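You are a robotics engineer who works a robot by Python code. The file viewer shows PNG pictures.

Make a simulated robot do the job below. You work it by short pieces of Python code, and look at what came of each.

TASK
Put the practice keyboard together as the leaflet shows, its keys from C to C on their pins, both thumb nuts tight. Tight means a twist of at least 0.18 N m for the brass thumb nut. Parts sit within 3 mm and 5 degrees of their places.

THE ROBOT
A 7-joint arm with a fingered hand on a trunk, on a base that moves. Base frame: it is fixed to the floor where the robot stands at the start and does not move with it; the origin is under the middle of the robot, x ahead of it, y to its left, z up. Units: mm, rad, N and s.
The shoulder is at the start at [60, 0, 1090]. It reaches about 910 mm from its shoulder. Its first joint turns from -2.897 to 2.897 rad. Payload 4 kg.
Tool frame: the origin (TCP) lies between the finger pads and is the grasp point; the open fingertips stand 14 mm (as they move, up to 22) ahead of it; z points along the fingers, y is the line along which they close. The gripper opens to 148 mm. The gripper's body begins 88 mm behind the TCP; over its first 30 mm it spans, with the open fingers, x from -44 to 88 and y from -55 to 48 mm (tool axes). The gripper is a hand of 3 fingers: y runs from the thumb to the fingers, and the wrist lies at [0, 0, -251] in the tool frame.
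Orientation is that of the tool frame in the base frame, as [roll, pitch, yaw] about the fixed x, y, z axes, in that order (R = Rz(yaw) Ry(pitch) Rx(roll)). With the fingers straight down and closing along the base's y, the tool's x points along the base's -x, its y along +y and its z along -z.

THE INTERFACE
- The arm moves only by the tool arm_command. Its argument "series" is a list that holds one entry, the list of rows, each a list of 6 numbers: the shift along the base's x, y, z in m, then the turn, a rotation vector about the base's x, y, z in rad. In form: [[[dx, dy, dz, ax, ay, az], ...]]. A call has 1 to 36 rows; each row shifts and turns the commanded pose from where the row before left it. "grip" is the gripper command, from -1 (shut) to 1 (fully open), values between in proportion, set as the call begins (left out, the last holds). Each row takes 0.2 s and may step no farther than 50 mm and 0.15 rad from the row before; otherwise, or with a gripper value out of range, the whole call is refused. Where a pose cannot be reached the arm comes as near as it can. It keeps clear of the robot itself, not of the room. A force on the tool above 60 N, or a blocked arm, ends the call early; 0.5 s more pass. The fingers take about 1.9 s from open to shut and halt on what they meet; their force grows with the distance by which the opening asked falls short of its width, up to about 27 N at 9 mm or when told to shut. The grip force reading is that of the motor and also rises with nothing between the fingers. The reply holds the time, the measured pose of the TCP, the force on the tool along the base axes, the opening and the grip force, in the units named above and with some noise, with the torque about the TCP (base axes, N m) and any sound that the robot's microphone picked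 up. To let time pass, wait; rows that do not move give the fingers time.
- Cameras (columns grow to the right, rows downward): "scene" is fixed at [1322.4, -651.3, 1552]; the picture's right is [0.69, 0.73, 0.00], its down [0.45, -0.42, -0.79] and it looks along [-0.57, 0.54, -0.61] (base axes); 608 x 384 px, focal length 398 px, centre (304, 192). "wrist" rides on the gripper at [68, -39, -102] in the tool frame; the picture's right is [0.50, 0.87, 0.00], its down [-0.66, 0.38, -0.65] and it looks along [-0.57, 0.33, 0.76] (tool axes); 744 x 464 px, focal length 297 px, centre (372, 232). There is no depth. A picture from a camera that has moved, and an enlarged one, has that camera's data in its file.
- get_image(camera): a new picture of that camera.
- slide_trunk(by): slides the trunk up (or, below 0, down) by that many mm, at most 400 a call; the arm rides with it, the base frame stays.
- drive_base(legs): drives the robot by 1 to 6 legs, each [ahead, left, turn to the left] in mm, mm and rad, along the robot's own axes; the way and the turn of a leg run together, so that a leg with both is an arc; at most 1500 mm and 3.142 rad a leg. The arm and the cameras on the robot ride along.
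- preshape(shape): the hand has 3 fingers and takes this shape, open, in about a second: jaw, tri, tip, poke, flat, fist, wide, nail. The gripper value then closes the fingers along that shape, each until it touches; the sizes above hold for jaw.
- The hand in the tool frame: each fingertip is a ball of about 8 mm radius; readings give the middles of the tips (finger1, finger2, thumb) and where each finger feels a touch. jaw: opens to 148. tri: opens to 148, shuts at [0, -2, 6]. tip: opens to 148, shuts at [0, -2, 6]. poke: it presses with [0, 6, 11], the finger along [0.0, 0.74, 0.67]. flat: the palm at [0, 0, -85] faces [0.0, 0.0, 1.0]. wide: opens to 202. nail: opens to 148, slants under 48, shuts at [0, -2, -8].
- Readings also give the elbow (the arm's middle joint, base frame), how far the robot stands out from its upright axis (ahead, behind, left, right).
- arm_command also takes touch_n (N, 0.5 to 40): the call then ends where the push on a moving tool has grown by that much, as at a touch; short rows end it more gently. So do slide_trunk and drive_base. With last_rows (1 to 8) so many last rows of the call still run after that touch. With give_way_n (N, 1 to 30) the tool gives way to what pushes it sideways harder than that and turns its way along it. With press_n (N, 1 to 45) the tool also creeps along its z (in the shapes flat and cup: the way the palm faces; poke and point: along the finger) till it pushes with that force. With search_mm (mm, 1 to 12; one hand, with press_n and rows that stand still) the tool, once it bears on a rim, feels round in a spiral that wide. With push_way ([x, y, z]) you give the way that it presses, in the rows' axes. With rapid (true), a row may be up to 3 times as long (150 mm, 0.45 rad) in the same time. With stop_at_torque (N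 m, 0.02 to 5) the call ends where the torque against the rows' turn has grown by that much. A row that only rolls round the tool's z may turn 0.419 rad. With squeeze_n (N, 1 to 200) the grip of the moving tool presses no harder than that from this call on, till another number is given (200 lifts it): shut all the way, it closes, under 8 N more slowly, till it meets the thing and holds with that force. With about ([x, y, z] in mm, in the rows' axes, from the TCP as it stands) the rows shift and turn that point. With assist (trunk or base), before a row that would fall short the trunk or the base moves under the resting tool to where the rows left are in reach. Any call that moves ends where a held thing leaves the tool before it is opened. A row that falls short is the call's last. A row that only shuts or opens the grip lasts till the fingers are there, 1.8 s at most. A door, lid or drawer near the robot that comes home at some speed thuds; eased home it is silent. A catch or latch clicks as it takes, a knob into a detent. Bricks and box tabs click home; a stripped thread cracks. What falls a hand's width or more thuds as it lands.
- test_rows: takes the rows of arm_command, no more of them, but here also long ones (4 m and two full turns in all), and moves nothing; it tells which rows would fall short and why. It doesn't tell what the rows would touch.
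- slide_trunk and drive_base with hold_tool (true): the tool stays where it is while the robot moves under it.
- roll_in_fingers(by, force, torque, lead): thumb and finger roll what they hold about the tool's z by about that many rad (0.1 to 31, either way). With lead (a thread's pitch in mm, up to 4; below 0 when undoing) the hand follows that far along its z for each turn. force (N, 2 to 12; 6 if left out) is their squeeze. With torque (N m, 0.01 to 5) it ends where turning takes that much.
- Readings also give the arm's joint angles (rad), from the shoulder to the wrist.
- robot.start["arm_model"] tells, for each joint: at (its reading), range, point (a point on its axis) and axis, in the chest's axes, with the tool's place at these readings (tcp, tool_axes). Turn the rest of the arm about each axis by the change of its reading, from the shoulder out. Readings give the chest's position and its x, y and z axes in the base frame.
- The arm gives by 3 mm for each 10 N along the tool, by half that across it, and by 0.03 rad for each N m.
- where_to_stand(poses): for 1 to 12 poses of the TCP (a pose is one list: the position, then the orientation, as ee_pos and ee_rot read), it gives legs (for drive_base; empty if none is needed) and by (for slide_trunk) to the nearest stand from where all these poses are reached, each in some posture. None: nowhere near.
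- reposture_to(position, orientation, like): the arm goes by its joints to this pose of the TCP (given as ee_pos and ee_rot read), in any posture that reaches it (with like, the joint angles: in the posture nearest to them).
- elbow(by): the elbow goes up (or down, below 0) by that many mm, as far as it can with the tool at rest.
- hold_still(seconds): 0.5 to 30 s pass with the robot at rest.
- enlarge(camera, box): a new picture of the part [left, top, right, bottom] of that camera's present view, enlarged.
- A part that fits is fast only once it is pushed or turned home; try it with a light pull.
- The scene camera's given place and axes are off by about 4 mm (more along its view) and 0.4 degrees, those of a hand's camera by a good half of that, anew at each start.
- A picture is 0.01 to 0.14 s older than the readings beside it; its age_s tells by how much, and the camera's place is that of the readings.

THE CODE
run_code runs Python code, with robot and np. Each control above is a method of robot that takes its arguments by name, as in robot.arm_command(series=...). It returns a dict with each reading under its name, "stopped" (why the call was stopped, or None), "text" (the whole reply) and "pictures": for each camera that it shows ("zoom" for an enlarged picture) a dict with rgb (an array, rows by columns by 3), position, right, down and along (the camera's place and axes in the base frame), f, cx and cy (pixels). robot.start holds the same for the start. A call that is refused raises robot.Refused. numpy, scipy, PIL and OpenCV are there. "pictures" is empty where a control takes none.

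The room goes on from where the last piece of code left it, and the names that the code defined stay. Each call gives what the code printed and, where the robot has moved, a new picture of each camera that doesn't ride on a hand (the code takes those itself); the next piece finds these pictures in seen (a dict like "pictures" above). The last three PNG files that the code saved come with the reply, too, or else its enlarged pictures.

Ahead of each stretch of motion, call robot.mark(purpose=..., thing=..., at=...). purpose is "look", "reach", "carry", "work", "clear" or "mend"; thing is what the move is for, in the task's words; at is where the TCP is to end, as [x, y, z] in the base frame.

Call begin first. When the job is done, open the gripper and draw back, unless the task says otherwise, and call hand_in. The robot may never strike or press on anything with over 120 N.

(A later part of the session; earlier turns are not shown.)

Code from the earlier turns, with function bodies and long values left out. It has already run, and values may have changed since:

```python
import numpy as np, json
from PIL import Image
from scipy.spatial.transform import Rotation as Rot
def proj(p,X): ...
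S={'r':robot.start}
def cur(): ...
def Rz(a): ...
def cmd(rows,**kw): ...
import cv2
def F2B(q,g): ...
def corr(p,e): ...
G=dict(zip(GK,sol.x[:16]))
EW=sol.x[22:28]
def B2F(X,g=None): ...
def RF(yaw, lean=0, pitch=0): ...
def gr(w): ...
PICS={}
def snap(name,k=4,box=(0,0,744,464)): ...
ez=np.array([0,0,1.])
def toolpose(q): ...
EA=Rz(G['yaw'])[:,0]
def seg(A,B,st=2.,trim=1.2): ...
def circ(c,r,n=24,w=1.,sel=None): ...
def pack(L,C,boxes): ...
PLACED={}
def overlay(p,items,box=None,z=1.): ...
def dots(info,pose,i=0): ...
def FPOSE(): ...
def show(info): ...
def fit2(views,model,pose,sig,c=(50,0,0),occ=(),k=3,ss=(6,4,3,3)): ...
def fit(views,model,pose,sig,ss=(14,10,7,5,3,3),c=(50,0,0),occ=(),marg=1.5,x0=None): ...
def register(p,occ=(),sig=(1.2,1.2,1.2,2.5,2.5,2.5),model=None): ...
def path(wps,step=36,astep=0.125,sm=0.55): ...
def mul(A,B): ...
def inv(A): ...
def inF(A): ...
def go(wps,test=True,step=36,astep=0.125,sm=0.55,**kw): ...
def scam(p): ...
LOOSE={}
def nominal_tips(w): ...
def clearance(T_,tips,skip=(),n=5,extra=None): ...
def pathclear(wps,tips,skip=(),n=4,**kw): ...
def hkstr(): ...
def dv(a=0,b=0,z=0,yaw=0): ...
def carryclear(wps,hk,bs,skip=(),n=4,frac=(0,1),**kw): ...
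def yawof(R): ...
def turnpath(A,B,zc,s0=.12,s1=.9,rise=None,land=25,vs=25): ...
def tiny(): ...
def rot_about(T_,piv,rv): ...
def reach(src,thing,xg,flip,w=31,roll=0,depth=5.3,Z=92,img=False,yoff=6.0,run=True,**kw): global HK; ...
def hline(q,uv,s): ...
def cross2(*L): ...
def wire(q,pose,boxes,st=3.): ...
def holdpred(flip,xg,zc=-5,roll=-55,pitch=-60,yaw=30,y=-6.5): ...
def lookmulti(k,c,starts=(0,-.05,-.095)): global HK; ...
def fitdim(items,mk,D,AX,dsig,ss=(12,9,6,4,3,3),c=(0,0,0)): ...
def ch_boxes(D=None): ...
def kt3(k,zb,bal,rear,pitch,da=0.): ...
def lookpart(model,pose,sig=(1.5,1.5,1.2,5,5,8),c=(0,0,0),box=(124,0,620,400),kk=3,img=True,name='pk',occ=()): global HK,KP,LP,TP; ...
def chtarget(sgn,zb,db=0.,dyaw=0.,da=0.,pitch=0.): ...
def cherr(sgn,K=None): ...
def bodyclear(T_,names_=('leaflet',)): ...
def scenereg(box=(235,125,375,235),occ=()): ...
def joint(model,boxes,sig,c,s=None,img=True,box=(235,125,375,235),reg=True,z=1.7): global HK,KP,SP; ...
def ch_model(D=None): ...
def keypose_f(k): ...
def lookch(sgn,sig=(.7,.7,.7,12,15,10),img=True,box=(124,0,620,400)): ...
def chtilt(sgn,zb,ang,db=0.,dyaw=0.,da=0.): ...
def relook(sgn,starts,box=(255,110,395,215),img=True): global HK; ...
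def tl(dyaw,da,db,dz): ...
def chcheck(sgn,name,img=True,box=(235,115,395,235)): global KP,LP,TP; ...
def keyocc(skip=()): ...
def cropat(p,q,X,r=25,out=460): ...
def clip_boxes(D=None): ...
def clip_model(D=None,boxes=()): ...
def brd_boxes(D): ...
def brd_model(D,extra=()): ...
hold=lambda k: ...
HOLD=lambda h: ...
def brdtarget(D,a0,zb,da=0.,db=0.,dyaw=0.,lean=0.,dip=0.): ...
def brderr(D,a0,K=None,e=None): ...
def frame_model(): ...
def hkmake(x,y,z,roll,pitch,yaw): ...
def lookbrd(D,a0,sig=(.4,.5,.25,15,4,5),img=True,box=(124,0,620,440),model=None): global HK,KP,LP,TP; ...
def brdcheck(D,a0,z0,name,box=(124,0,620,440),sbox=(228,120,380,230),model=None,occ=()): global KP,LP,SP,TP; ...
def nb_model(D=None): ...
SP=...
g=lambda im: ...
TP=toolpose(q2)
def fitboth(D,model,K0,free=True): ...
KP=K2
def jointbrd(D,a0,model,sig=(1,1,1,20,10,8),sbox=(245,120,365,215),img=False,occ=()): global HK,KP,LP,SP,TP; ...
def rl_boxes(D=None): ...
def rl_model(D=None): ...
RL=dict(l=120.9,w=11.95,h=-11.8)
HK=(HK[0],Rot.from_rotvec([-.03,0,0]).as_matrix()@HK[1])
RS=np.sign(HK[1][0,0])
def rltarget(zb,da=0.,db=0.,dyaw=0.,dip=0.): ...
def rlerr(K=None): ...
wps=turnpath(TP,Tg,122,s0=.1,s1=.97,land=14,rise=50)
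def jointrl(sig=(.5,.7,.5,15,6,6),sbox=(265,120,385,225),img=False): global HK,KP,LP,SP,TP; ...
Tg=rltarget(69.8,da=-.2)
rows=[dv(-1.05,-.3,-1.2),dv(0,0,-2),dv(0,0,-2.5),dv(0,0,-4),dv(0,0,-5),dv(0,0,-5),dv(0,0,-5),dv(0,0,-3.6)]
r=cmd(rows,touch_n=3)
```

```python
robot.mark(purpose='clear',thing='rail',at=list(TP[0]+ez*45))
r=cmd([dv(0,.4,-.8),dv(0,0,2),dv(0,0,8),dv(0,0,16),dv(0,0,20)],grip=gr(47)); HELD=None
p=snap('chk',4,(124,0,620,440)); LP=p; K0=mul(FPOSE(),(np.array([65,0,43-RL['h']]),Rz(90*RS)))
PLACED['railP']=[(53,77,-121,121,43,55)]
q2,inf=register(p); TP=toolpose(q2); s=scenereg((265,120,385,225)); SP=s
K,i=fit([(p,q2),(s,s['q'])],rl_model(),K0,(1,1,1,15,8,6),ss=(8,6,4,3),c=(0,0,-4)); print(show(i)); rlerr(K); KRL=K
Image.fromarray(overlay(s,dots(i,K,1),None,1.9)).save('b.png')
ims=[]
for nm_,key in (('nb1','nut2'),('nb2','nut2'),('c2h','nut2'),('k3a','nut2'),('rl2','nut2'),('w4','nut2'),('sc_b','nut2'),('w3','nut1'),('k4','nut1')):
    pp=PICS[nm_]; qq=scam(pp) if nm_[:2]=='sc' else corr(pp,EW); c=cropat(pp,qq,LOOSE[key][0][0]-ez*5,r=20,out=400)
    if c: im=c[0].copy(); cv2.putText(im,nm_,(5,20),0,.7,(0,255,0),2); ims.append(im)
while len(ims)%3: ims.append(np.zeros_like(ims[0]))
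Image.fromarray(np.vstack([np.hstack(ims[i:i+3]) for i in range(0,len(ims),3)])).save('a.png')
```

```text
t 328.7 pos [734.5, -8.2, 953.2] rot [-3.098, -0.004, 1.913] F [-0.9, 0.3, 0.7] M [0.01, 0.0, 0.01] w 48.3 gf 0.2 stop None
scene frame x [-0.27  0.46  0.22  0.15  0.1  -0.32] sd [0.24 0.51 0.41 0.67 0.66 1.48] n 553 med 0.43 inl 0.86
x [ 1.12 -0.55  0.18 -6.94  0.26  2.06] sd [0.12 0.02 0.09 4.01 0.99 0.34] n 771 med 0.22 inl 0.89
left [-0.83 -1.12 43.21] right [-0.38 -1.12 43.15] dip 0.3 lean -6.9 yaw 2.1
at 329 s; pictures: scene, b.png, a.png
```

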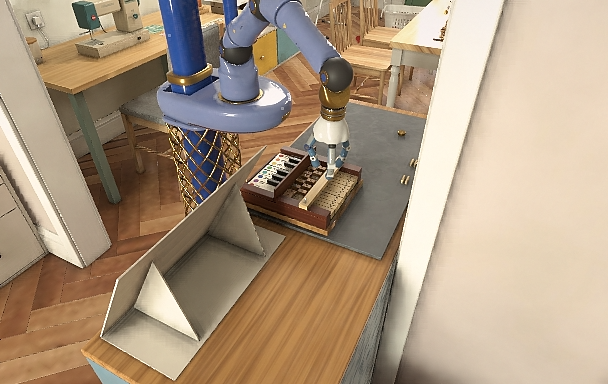

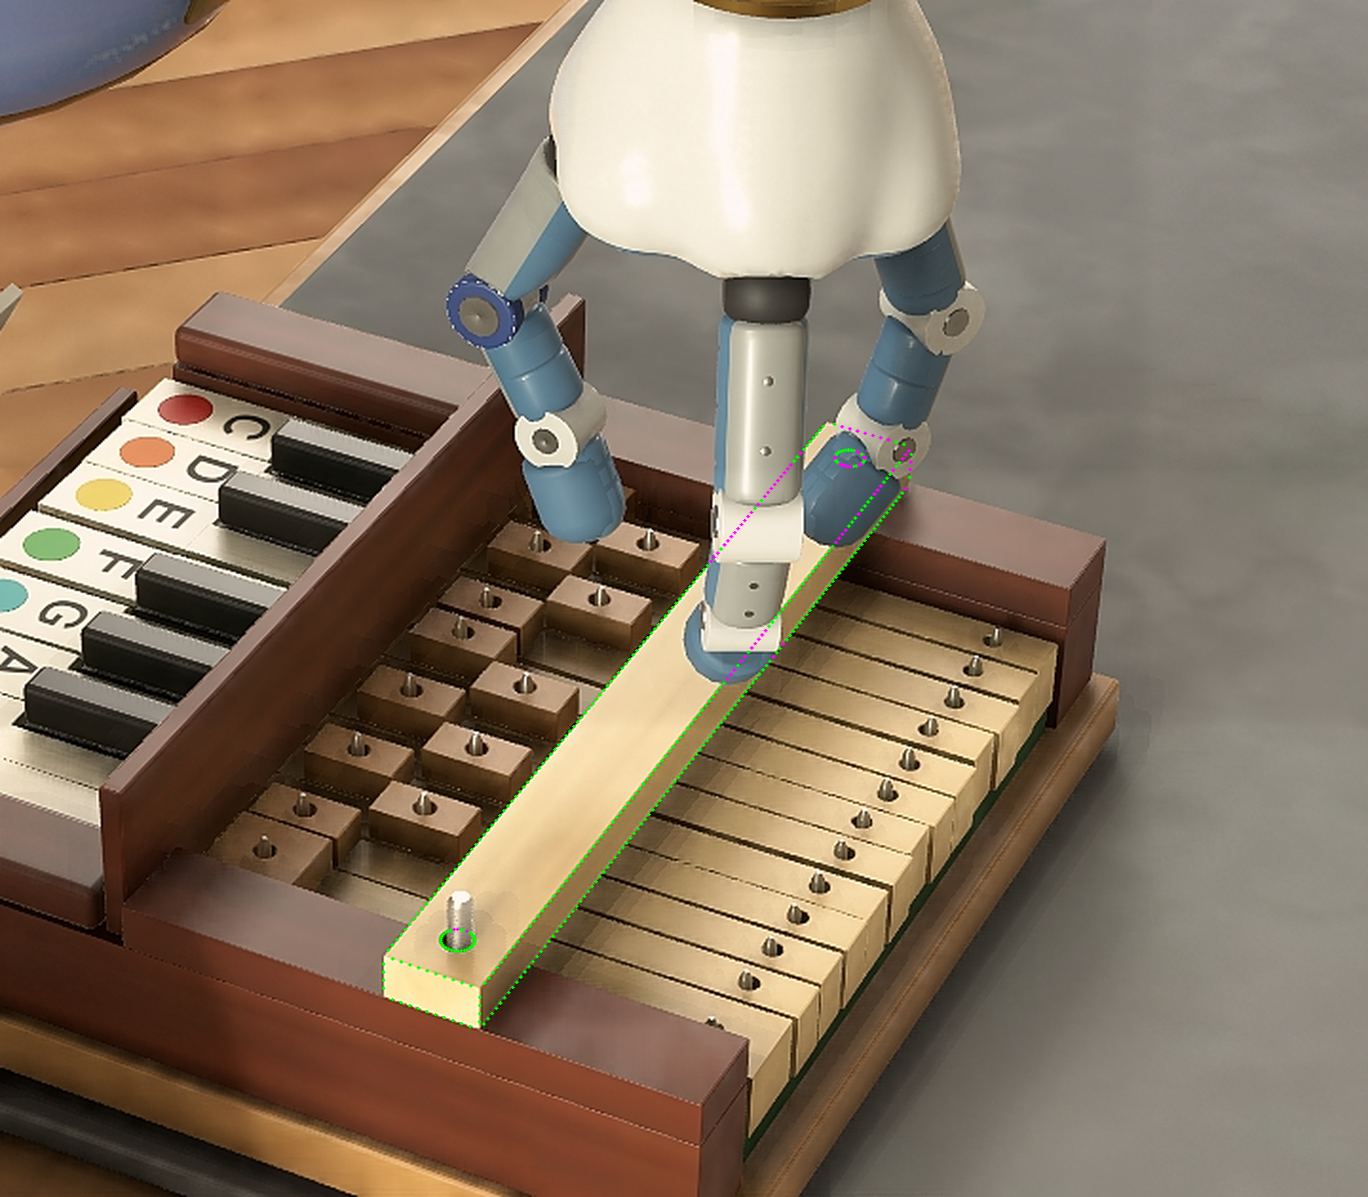

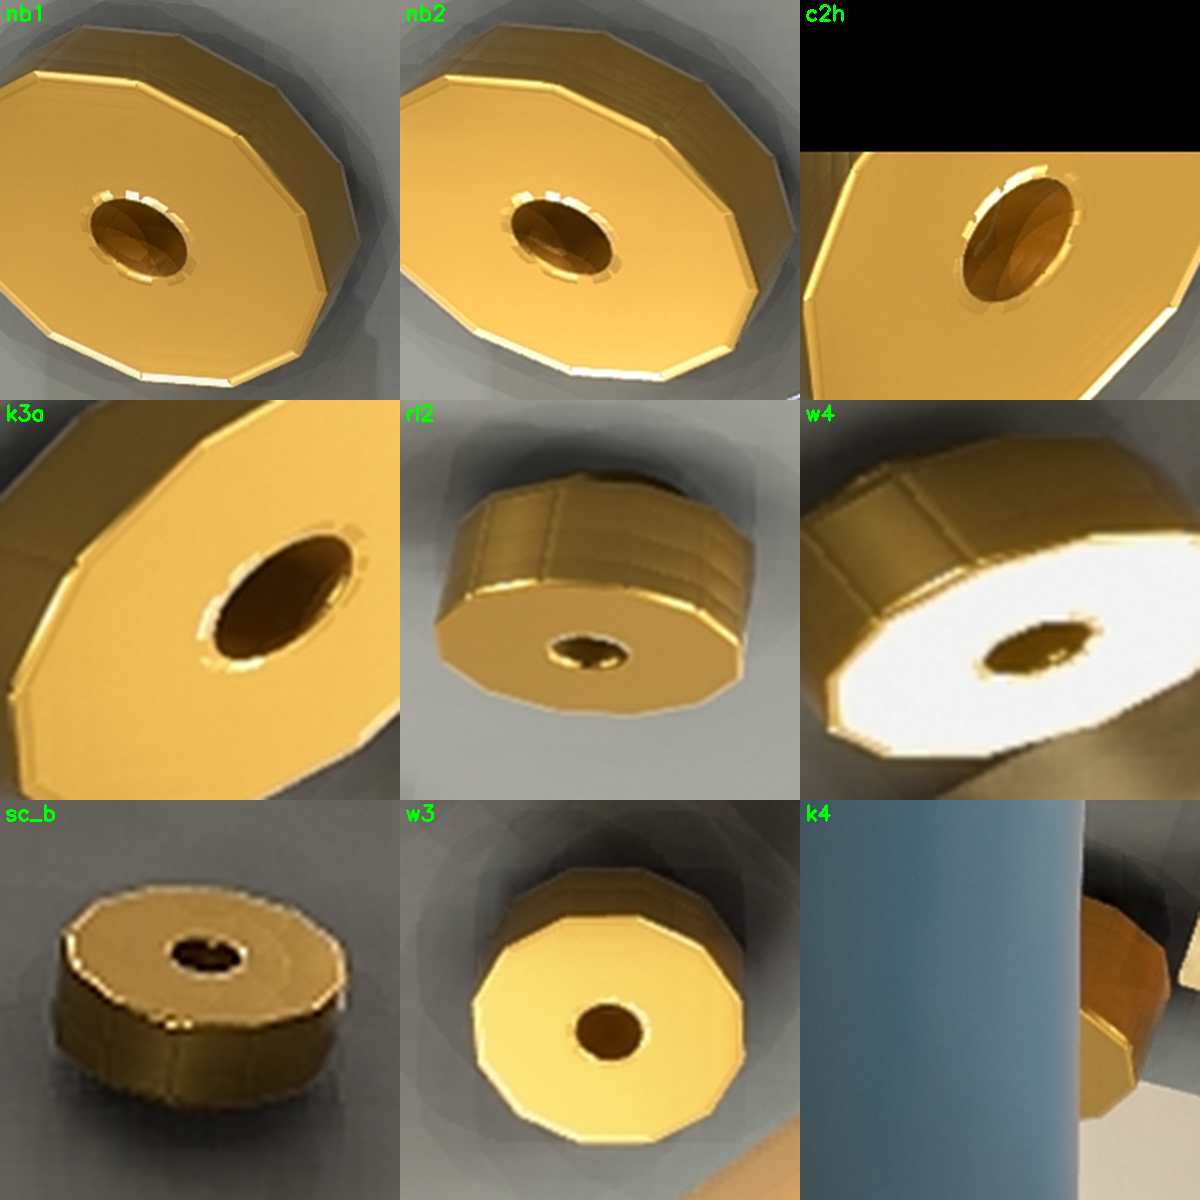

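```python
NT=dict(R=13.6,hd=10.,rh=3.2)
def nut_model(D=None,full=True):
    D=D or NT
    def f(C):
        th=np.arange(13)*np.pi/6; V=np.c_[np.cos(th),np.sin(th),np.zeros(13)]*D['R']; L=[]; vis=[]
        for i in range(12):
            n=(V[i]+V[i+1]); n/=np.linalg.norm(n); v=(C-V[i])@n>0; vis.append(v)
            P,T_=seg(V[i],V[i+1],1.,1.); L.append((P,T_,np.full(len(P),.3 if v else 1.)))
            if v and full: L.append((P-[0,0,D['hd']],T_,np.full(len(P),1.)))
        for i in range(12):
            if vis[i]!=vis[i-1] and full: P,T_=seg(V[i],V[i]-[0,0,D['hd']],1.,1.); L.append((P,T_,np.full(len(P),.7)))
        L.append(circ((0,0,-.2),D['rh'],24,.8))
        return pack(L,C,[])
    return f
def nutfind(p,q,K0,sig=(1.5,1.5,1,5,5,150),D=None,occ=(),phases=(0,10,20)):
    best=None
    for ph in phases:
        Ks_=(K0[0],K0[1]@Rz(ph)); K,i=fit2([(p,q)],nut_model(D),Ks_,sig,c=(0,0,0),occ=occ)
        if best is None or i['sc']*i['inl']>best[2]: best=(K,i,i['sc']*i['inl'])
    return best[:2]
vs=[(PICS[n],corr(PICS[n],EW) if n[:2]!='sc' else scam(PICS[n])) for n in ('nb1','nb2','rl2','sc_b','k3a','w4')]
K0=(LOOSE['nut2'][0][0],np.eye(3)); K,i=nutfind(*vs[0],K0); print(inF(K),show(i))
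from scipy.optimize import minimize
def cost(x,ret=False):
    D=dict(R=x[0],hd=x[1],rh=x[2]); tot=0; out=[]
    for v in vs:
        K1,i1=fit([v],nut_model(D),(K[0]*[1,1,0]+ez*(G['z']+x[3]),K[1]),(1.5,1.5,.5,3,3,30),ss=(10,6,4,3),c=(0,0,0))
        q_,M=i1['Ms'][0]; e=((proj(q_,K1[0]+M['P']@K1[1].T)-M['tgt'])*M['n']).sum(1); tot+=(M['W']*np.log1p(e**2)).sum()/M['W'].sum()+.02*(i1['x'][2]/.5)**2+.005*((i1['x'][:2]/1.)**2).sum(); out.append((K1,i1))
    return out if ret else tot
res=minimize(cost,[13.6,10,3.2,-7.],method='Nelder-Mead',options=dict(maxfev=110,initial_simplex=np.array([13.6,10,3.2,-7.])+np.vstack([np.zeros(4),np.diag([.4,.8,.15,1.])]))); print(res.x,res.fun)
ims=[]
for v,(K1,i1) in zip(vs,cost(res.x,True)):
    print(inF(K1)[0],round(i1['med'],2)); c=cropat(v[0],v[1],K1[0]-ez*4,r=24); ims.append(cv2.resize(overlay(v[0],dots(i1,K1),c[1],460/(c[1][2]-c[1][0])),(460,460)))
Image.fromarray(np.vstack([np.hstack(ims[i:i+3]) for i in range(0,6,3)])).save('a.png')
```

```text
(array([150.41, 462.15,  -7.79]), array([  -0.78,    0.33, -387.74])) x [ -1.56  -3.19  -0.39  -0.82   0.19 -54.64] sd [ 0.05  0.3   0.38  4.57  4.52 24.67] n 130 med 0.55 inl 0.71
[13.55  8.99  3.31 -6.88] 2.4503044252223787
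[150.67 462.88  -6.86] 0.23
[152.15 463.47  -7.47] 0.6
[150.79 463.87  -7.3 ] 0.74
[152.85 463.53  -6.72] 0.35
[151.43 464.05  -6.49] 0.37
[151.9  461.59  -6.98] 0.47
at 329 s; pictures: a.png
```

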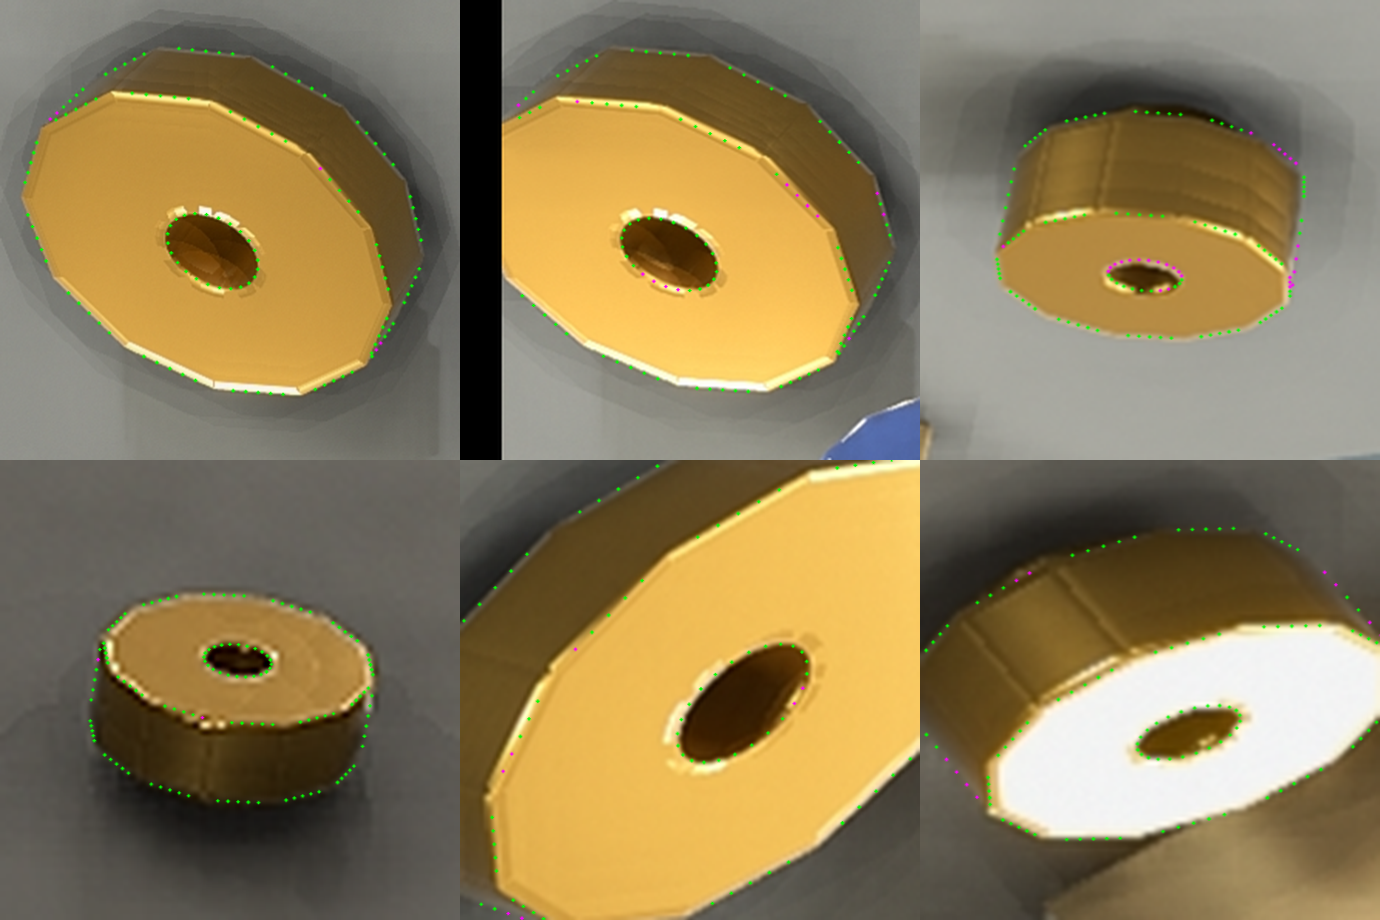

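```python
import inspect
print(S['r']['text'])
print({k:v for k,v in S['r'].items() if k not in('text','pictures')})
print(LOOSE.keys()); 
for k in LOOSE: print(k, inF(LOOSE[k][0]) if isinstance(LOOSE[k][0],tuple) else LOOSE[k][0], LOOSE[k][1])
print(PLACED.keys() if hasattr(PLACED,'keys') else PLACED)
print(NT,G,EW)
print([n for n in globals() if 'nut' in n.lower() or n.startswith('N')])
```

```text
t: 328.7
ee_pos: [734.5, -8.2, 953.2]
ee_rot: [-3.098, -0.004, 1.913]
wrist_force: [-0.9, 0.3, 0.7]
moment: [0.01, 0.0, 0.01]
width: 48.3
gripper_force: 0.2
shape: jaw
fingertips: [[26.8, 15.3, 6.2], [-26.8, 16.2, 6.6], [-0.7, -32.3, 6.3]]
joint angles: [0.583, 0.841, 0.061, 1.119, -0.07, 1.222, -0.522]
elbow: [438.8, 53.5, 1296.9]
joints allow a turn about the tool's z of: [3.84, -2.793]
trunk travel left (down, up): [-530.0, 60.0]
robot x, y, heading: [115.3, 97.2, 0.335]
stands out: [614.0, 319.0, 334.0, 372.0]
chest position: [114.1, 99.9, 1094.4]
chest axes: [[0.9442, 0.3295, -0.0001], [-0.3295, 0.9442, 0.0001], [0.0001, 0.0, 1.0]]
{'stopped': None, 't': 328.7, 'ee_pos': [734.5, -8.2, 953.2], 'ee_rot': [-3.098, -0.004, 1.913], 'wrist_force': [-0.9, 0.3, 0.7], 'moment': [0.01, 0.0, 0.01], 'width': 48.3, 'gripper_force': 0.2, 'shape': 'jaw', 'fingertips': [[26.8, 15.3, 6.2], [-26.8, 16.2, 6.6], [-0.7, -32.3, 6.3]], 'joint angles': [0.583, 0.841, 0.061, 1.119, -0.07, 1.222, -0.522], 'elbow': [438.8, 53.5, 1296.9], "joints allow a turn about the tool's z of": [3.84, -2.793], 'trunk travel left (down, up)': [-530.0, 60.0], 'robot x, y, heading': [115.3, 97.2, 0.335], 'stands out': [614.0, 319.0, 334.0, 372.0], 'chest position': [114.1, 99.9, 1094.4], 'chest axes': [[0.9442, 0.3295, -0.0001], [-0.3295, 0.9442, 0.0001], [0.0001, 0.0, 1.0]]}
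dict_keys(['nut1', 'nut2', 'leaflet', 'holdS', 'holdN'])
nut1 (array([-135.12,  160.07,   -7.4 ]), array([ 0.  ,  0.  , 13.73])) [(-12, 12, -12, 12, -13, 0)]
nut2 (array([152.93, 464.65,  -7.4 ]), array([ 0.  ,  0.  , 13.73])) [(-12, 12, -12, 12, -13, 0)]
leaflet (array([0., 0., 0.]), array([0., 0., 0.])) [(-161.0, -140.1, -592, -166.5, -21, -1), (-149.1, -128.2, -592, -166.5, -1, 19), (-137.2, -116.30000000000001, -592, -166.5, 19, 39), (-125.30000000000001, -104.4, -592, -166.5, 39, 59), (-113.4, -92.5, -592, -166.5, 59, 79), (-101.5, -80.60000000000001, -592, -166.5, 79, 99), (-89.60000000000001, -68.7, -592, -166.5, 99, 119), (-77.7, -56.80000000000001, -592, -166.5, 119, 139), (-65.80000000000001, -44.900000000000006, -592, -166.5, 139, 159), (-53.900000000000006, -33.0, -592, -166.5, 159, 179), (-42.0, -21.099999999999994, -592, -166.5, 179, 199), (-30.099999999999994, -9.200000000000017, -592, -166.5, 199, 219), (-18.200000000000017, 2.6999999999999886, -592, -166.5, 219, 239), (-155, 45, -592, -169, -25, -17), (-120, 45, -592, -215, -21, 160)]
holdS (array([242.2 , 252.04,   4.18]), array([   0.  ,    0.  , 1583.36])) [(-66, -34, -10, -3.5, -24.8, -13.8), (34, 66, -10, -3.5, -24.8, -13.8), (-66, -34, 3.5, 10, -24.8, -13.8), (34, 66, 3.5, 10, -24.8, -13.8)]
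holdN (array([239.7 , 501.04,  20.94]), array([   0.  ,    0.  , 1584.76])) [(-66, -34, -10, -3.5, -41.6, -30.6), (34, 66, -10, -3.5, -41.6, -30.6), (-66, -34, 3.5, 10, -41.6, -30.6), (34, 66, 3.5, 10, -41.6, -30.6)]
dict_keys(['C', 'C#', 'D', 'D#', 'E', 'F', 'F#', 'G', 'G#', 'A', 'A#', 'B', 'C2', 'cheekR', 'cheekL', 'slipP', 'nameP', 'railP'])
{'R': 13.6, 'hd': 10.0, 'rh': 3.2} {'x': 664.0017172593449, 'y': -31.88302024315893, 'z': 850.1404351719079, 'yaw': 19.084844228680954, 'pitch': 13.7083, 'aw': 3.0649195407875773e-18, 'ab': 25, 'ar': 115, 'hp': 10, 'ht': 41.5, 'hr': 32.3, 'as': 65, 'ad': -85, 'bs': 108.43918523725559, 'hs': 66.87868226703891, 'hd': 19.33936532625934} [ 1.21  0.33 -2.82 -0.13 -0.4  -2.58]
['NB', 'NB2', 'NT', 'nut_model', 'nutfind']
at 329 s; pictures: none, as the robot has not moved
```

```python
NT=dict(R=13.55,hd=9.0,rh=3.3)
s=robot.get_image(camera='scene')['pictures']['scene']; Image.fromarray(np.asarray(s['rgb']).astype(np.uint8)).resize((1216,768),Image.LANCZOS).save('a.png')
w=robot.get_image(camera='wrist')['pictures']['wrist']; Image.fromarray(np.asarray(w['rgb']).astype(np.uint8)).resize((1116,696),Image.LANCZOS).save('b.png')
qs=scam(s)
for n in('nut1','nut2'): print(n,proj(qs,LOOSE[n][0][0]),proj(corr(w,EW),LOOSE[n][0][0]))
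```

```text
nut1 [[288.94 152.55]] [[  -67.   -1022.84]]
nut2 [[401.98 132.05]] [[-4132.41  5363.62]]
at 329 s; pictures: a.png, b.png
```

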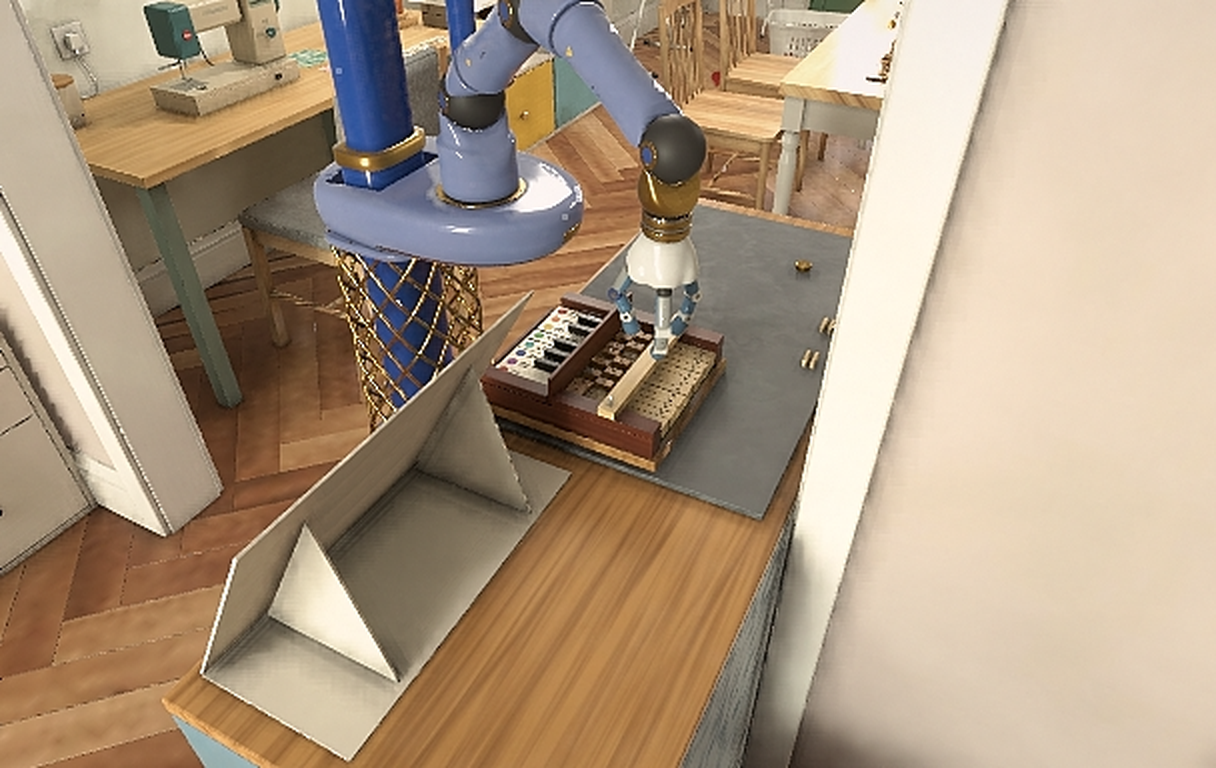

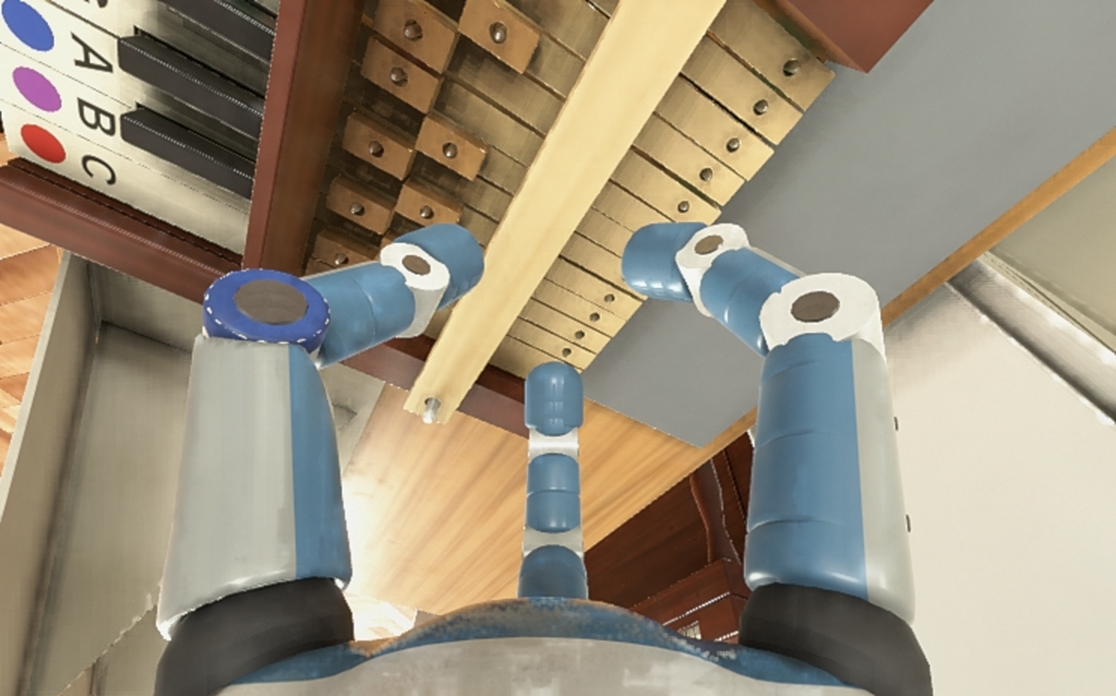

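```python
N2=F2B([151.6,463.3,-6.9],G)
T0=cur(); print(clearance(T0,nominal_tips(148)))
robot.mark(purpose='reach',thing='brass thumb nut',at=[float(x) for x in N2+ez*2.5])
r=robot.preshape(shape='tip'); S['r']=r; print(r['text'])
```

```text
[('nameP/th', 20.8), ('railP/f1', 47.1), ('cheekR/f2', 49.6), ('cheekL/f1', 50.3), ('pin G/th', 51.8)]
t: 329.6
ee_pos: [734.5, -8.2, 952.9]
ee_rot: [-3.098, -0.004, 1.913]
wrist_force: [0.0, -0.6, 0.4]
moment: [0.04, 0.01, 0.03]
width: 141.0
gripper_force: 0.2
shape: tip
fingertips: [[70.2, 39.8, 5.3], [-71.3, 41.0, 6.2], [-0.3, -81.3, 5.9]]
joint angles: [0.583, 0.841, 0.061, 1.119, -0.07, 1.223, -0.522]
elbow: [442.5, 52.7, 1290.7]
trunk travel left (down, up): [-530.0, 60.0]
robot x, y, heading: [115.3, 97.2, 0.335]
stands out: [615.0, 319.0, 334.0, 389.0]
chest position: [114.1, 99.9, 1094.5]
chest axes: [[0.9442, 0.3295, -0.0001], [-0.3295, 0.9442, 0.0], [0.0001, 0.0, 1.0]]
at 330 s; pictures: scene
```

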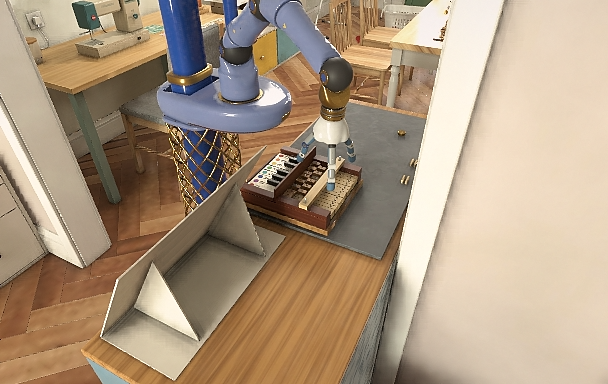

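```python
A=cur(); YW=-40
B=(F2B([151.6,463.3,26],G),RF(YW))
wps=[A,(F2B([105,200,108],G),RF(-68)),(F2B([148,440,72],G),RF(YW)),(B[0],B[1],22)]
print(pathclear(wps,nominal_tips(148)),pathclear(wps,nominal_tips(50)))
r=go(wps,grip=gr(46))
print(r['text'])
p=snap('n2h',4,(186,60,558,292)); q=corr(p,EW); p['q']=q; LP=p; TP=toolpose(q)
KP,ik=nutfind(p,q,(N2,Rz(G['yaw'])),sig=(2,2,1,5,5,150))
print(show(ik),ik['sc'],inF(KP),inF(TP)[0]); HK=mul(inv(TP),KP); print(HK[0])
Image.fromarray(overlay(p,dots(ik,KP),None,.8)).save('a.png')
```

```text
[('nameP/th', 20.9), ('holdN/f2', 21.6), ('mat/f1', 32.5), ('cheekL/f1', 45.2)] [('nut2/f1', 24.6), ('stud/th', 25.5), ('mat/f1', 32.5), ('stud/f1', 35.3)]
t 333.2 pos [654.5, 455.8, 876.4] rot [-3.14, 0.0, 2.774] F [-1.1, 0.0, -0.6] M [-0.03, 0.01, 0.01] w 46.2 gf 0.2 stop None
   rows 16 joints [-0.112, 0.967, 0.297, 1.162, -0.283, 1.052, -0.44]
t: 333.2
ee_pos: [654.5, 455.8, 876.4]
ee_rot: [-3.14, 0.0, 2.774]
wrist_force: [-1.1, 0.0, -0.6]
moment: [-0.03, 0.01, 0.01]
width: 46.2
gripper_force: 0.2
shape: tip
fingertips: [[27.8, 14.3, 6.5], [-26.2, 15.1, 6.5], [0.9, -31.1, 5.7]]
joint angles: [-0.112, 0.967, 0.297, 1.162, -0.283, 1.052, -0.44]
elbow: [433.8, 255.7, 1256.4]
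joints allow a turn about the tool's z of: [4.014, -2.793]
trunk travel left (down, up): [-530.0, 60.0]
robot x, y, heading: [115.3, 97.2, 0.335]
stands out: [699.0, 319.0, 334.0, 318.0]
chest position: [114.1, 100.1, 1094.2]
chest axes: [[0.9442, 0.3295, -0.0002], [-0.3295, 0.9442, -0.0001], [0.0001, 0.0002, 1.0]]
x [  0.07   1.3   -0.03   0.37   0.37 -38.92] sd [ 0.17  0.08  0.32  4.67  4.59 23.05] n 123 med 0.12 inl 0.98 0.9090295161051116 (array([151.44, 464.59,  -6.93]), array([  0.33,   0.4 , 135.61])) [150.67 464.81  26.21]
[-0.72  0.37 33.15]
at 333 s; pictures: scene, a.png
```

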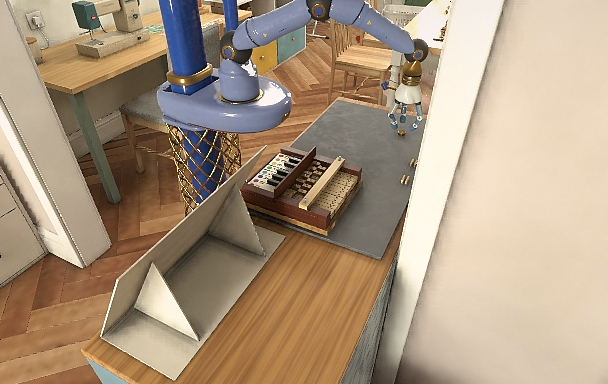

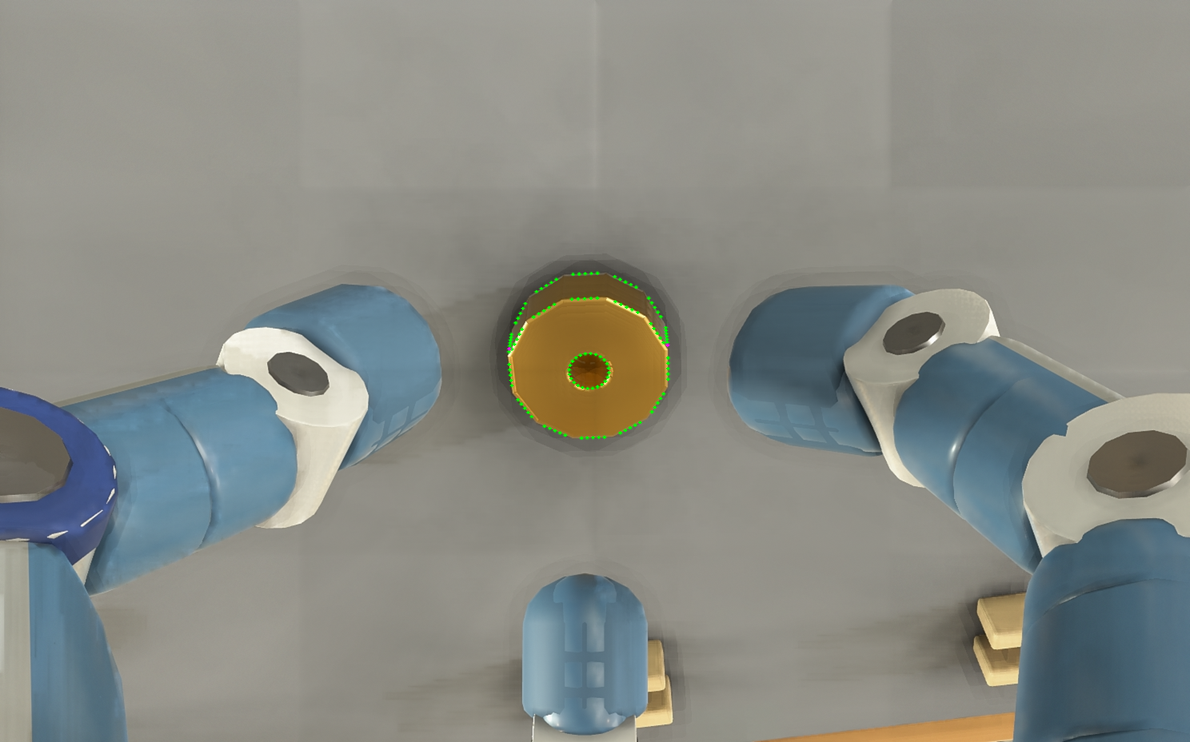

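```python
KN=KP
Rt=RF(-37.2); tgt=KN[0]-Rt@np.array([0,-.8,0])+ez*2.3
A=cur(); d=tgt-TP[0]; print(d)
rows=path([A,(A[0]+d*[1,1,0]+ez*d[2]*.6,Rt,14),(A[0]+d,Rt,7)])
r=cmd(rows,touch_n=4,grip=gr(40)); print(r['fingertips'])
p=snap('n2g',4,(186,90,558,322)); q=corr(p,EW); p['q']=q; LP=p; TP=toolpose(q)
KP,ik=fit2([(p,q)],nut_model(),KN,(1.2,1.2,1.2,5,5,30),c=(0,0,0))
print(show(ik),ik['sc'],inF(KP),inF(TP)[0]); HK=mul(inv(TP),KP); print(HK[0])
Image.fromarray(overlay(p,dots(ik,KP),None,.8)).save('a.png')
```

```text
[  1.05   0.8  -30.84]
t 334.9 pos [657.4, 455.5, 846.3] rot [-3.138, -0.002, 2.831] F [-0.6, 0.2, 1.0] M [0.02, 0.04, -0.01] w 39.7 gf 0.2 stop None
[[23.9, 14.2, 6.3], [-24.2, 13.3, 5.5], [0.7, -27.9, 6.4]]
x [-0.31 -1.06 -0.78 -0.41  0.06 -1.67] sd [ 0.15  0.06  0.22  4.52  4.39 17.1 ] n 123 med 0.09 inl 0.99 0.9209325003479836 (array([151.28, 463.49,  -7.71]), array([ -0.08,   0.44, 133.94])) [152.02 463.63  -5.22]
[ 0.51 -0.55  2.5 ]
at 335 s; pictures: scene, a.png
```

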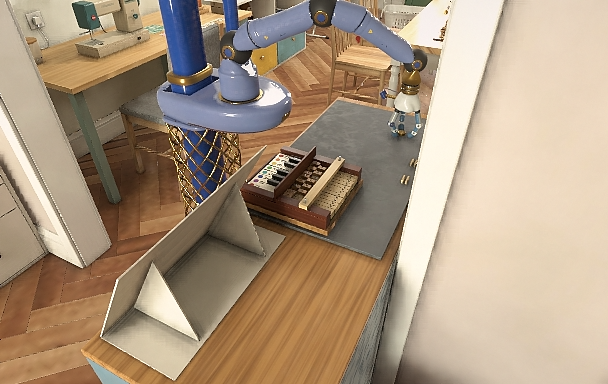

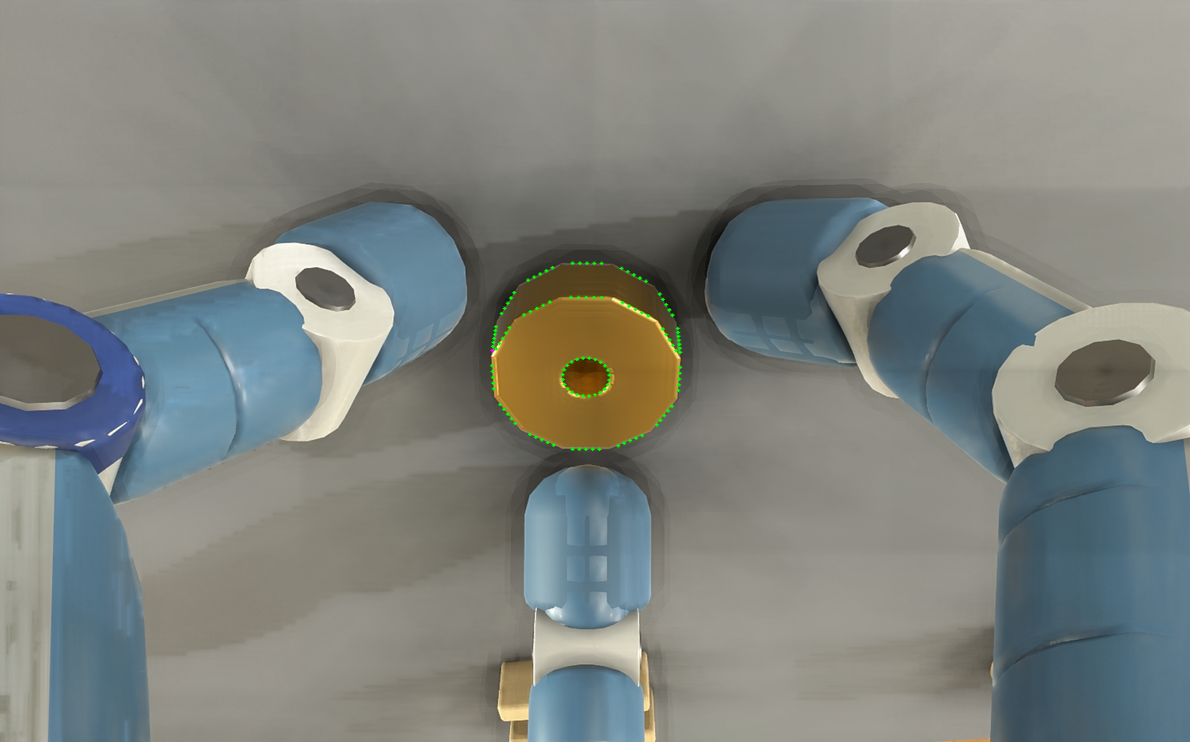

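```python
r=cmd([dv()]*4,grip=-1,squeeze_n=8); print(r['text'])
p=snap('n2c',4,(186,90,558,322)); q=corr(p,EW); p['q']=q; LP=p; TP=toolpose(q)
KP,ik=fit2([(p,q)],nut_model(),KP,(1.2,1.2,1.2,30,30,40),c=(0,0,0))
print(show(ik),ik['sc'],inF(KP),inF(TP)[0]); HK=mul(inv(TP),KP); print(HK[0],HK[1][:,2])
Image.fromarray(overlay(p,dots(ik,KP),None,.8)).save('a.png')
```

```text
t 336.6 pos [657.5, 455.6, 846.3] rot [-3.138, -0.002, 2.831] F [0.0, 0.6, 0.4] M [-0.01, 0.01, -0.02] w 22.2 gf 5.6 stop None
t: 336.6
ee_pos: [657.5, 455.6, 846.3]
ee_rot: [-3.138, -0.002, 2.831]
wrist_force: [0.0, 0.6, 0.4]
mean force: [-0.13, -0.03, 0.13]
moment: [-0.01, 0.01, -0.02]
width: 22.2
gripper_force: 5.6
shape: tip
fingertips: [[16.6, 9.4, 6.6], [-17.4, 10.4, 5.3], [-0.6, -18.3, 5.8]]
touch: [[10.2, 6.6, 6.0], [-11.2, 7.9, 4.9], [1.6, -12.4, 6.4]]
joint angles: [-0.112, 1.025, 0.298, 1.154, -0.302, 1.011, -0.489]
elbow: [439.4, 261.1, 1238.8]
joints allow a turn about the tool's z of: [4.014, -2.793]
trunk travel left (down, up): [-530.0, 60.0]
robot x, y, heading: [115.3, 97.2, 0.335]
stands out: [693.0, 319.0, 334.0, 318.0]
chest position: [114.1, 100.1, 1094.2]
chest axes: [[0.9442, 0.3295, -0.0002], [-0.3295, 0.9442, -0.0001], [0.0001, 0.0002, 1.0]]
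x [  1.9    0.01   0.22  -0.25  -1.97 -38.44] sd [ 0.22  0.08  0.33 13.06 11.67 24.76] n 81 med 0.28 inl 0.98 0.8972875814659883 (array([153.16, 463.76,  -7.49]), array([-0.21, -1.54, 95.5 ])) [152.17 463.7   -5.32]
[-0.76  0.65  2.17] [ 0.   -0.01 -1.  ]
at 337 s; pictures: scene, a.png
```

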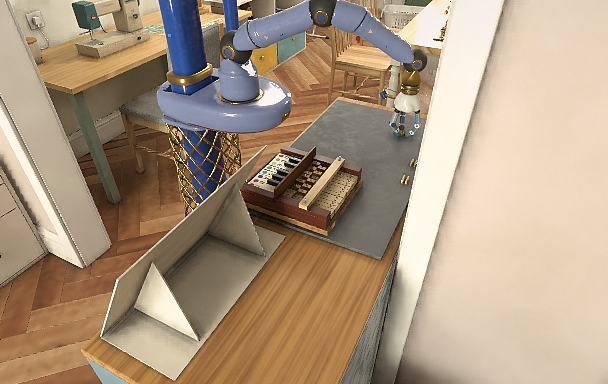

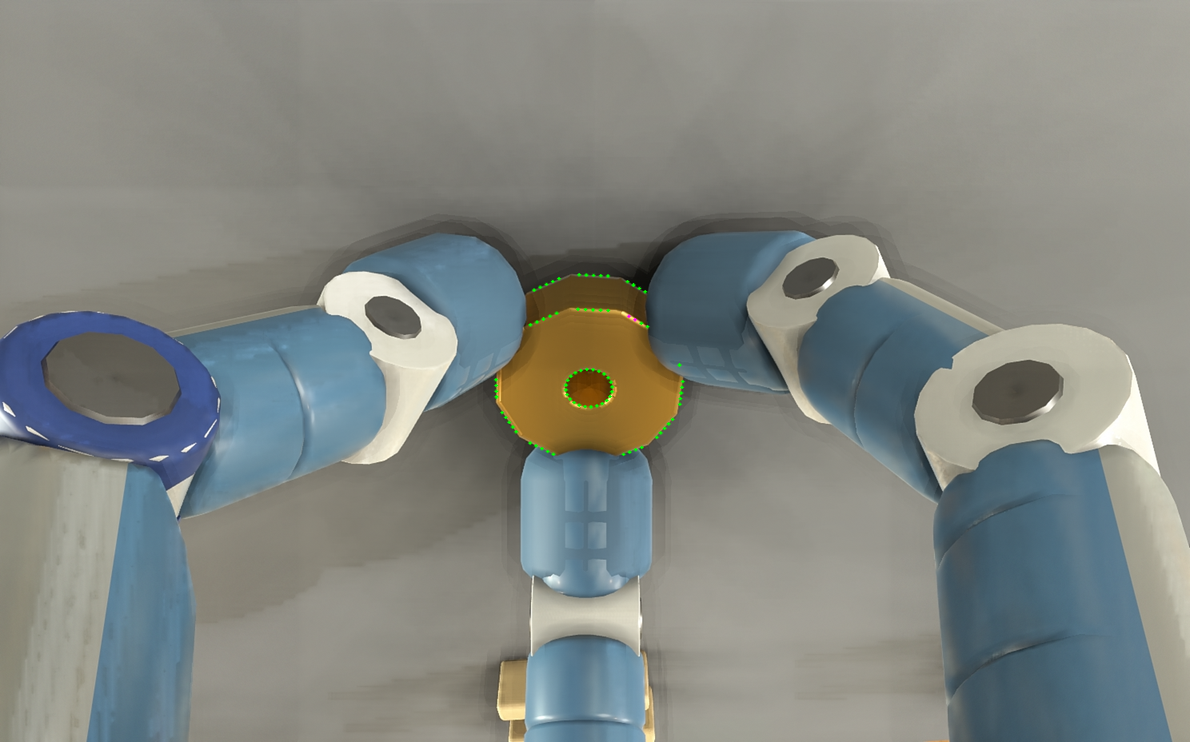

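```python
ST={'L':np.array([65,108.44,66.9]),'R':np.array([65,-108.44,66.9])}
A=cur(); Rt=RF(-37.2)
hov=F2B(ST['L']+[0,0,46],G)-Rt@np.r_[HK[0][:2],0]
robot.mark(purpose='carry',thing='brass thumb nut',at=[float(x) for x in F2B(ST['L']+[0,0,16],G)])
wps=[A,(A[0]+ez*25,A[1],16),(F2B([135,395,85],G),Rt),(F2B([80,170,120],G),Rt),(hov,Rt,22)]
r=go(wps); print(r['fingertips'],r.get('touch'))
p=snap('n2s',4); LP=p; q0=corr(p,EW); TP0=toolpose(q0)
KP,ik=fit2([(p,q0)],nut_model(),mul(TP0,HK),(1.2,1.2,1.2,30,30,40),c=(0,0,0))
HK=mul(inv(TP0),KP); print(show(ik),ik['sc'],inF(KP),inF(TP0)[0],HK[0],HK[1][:,2])
Image.fromarray(overlay(p,dots(ik,KP),None,.5)).save('a.png')
im,bx=cropat(p,q0,F2B(ST['L']+[0,0,10],G),40,900); Image.fromarray(im).save('b.png')
```

```text
t 340.1 pos [687.9, 92.0, 962.9] rot [3.138, -0.001, 2.823] F [-0.2, 0.2, 0.1] M [0.03, -0.01, 0.02] w 22.0 gf 5.9 stop None
   rows 15 joints [0.59, 0.63, 0.291, 1.504, -0.195, 1.035, -1.168]
[[16.6, 9.4, 6.6], [-16.3, 10.3, 4.9], [-0.2, -18.1, 6.7]] [[11.3, 5.8, 6.2], [-10.0, 7.9, 4.8], [0.1, -12.8, 6.1]]
x [ 0.35  0.17 -0.44  0.28  0.09  6.55] sd [ 0.22  0.08  0.34 14.03 12.94 25.13] n 78 med 0.33 inl 0.91 0.8779460800198677 (array([ 65.85, 110.73, 109.02]), array([ 6.87, -5.86, 95.42])) [ 64.51 110.47 111.64] [-0.91  1.02  2.61] [ 0.   -0.01 -1.  ]
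at 340 s; pictures: scene, a.png, b.png
```

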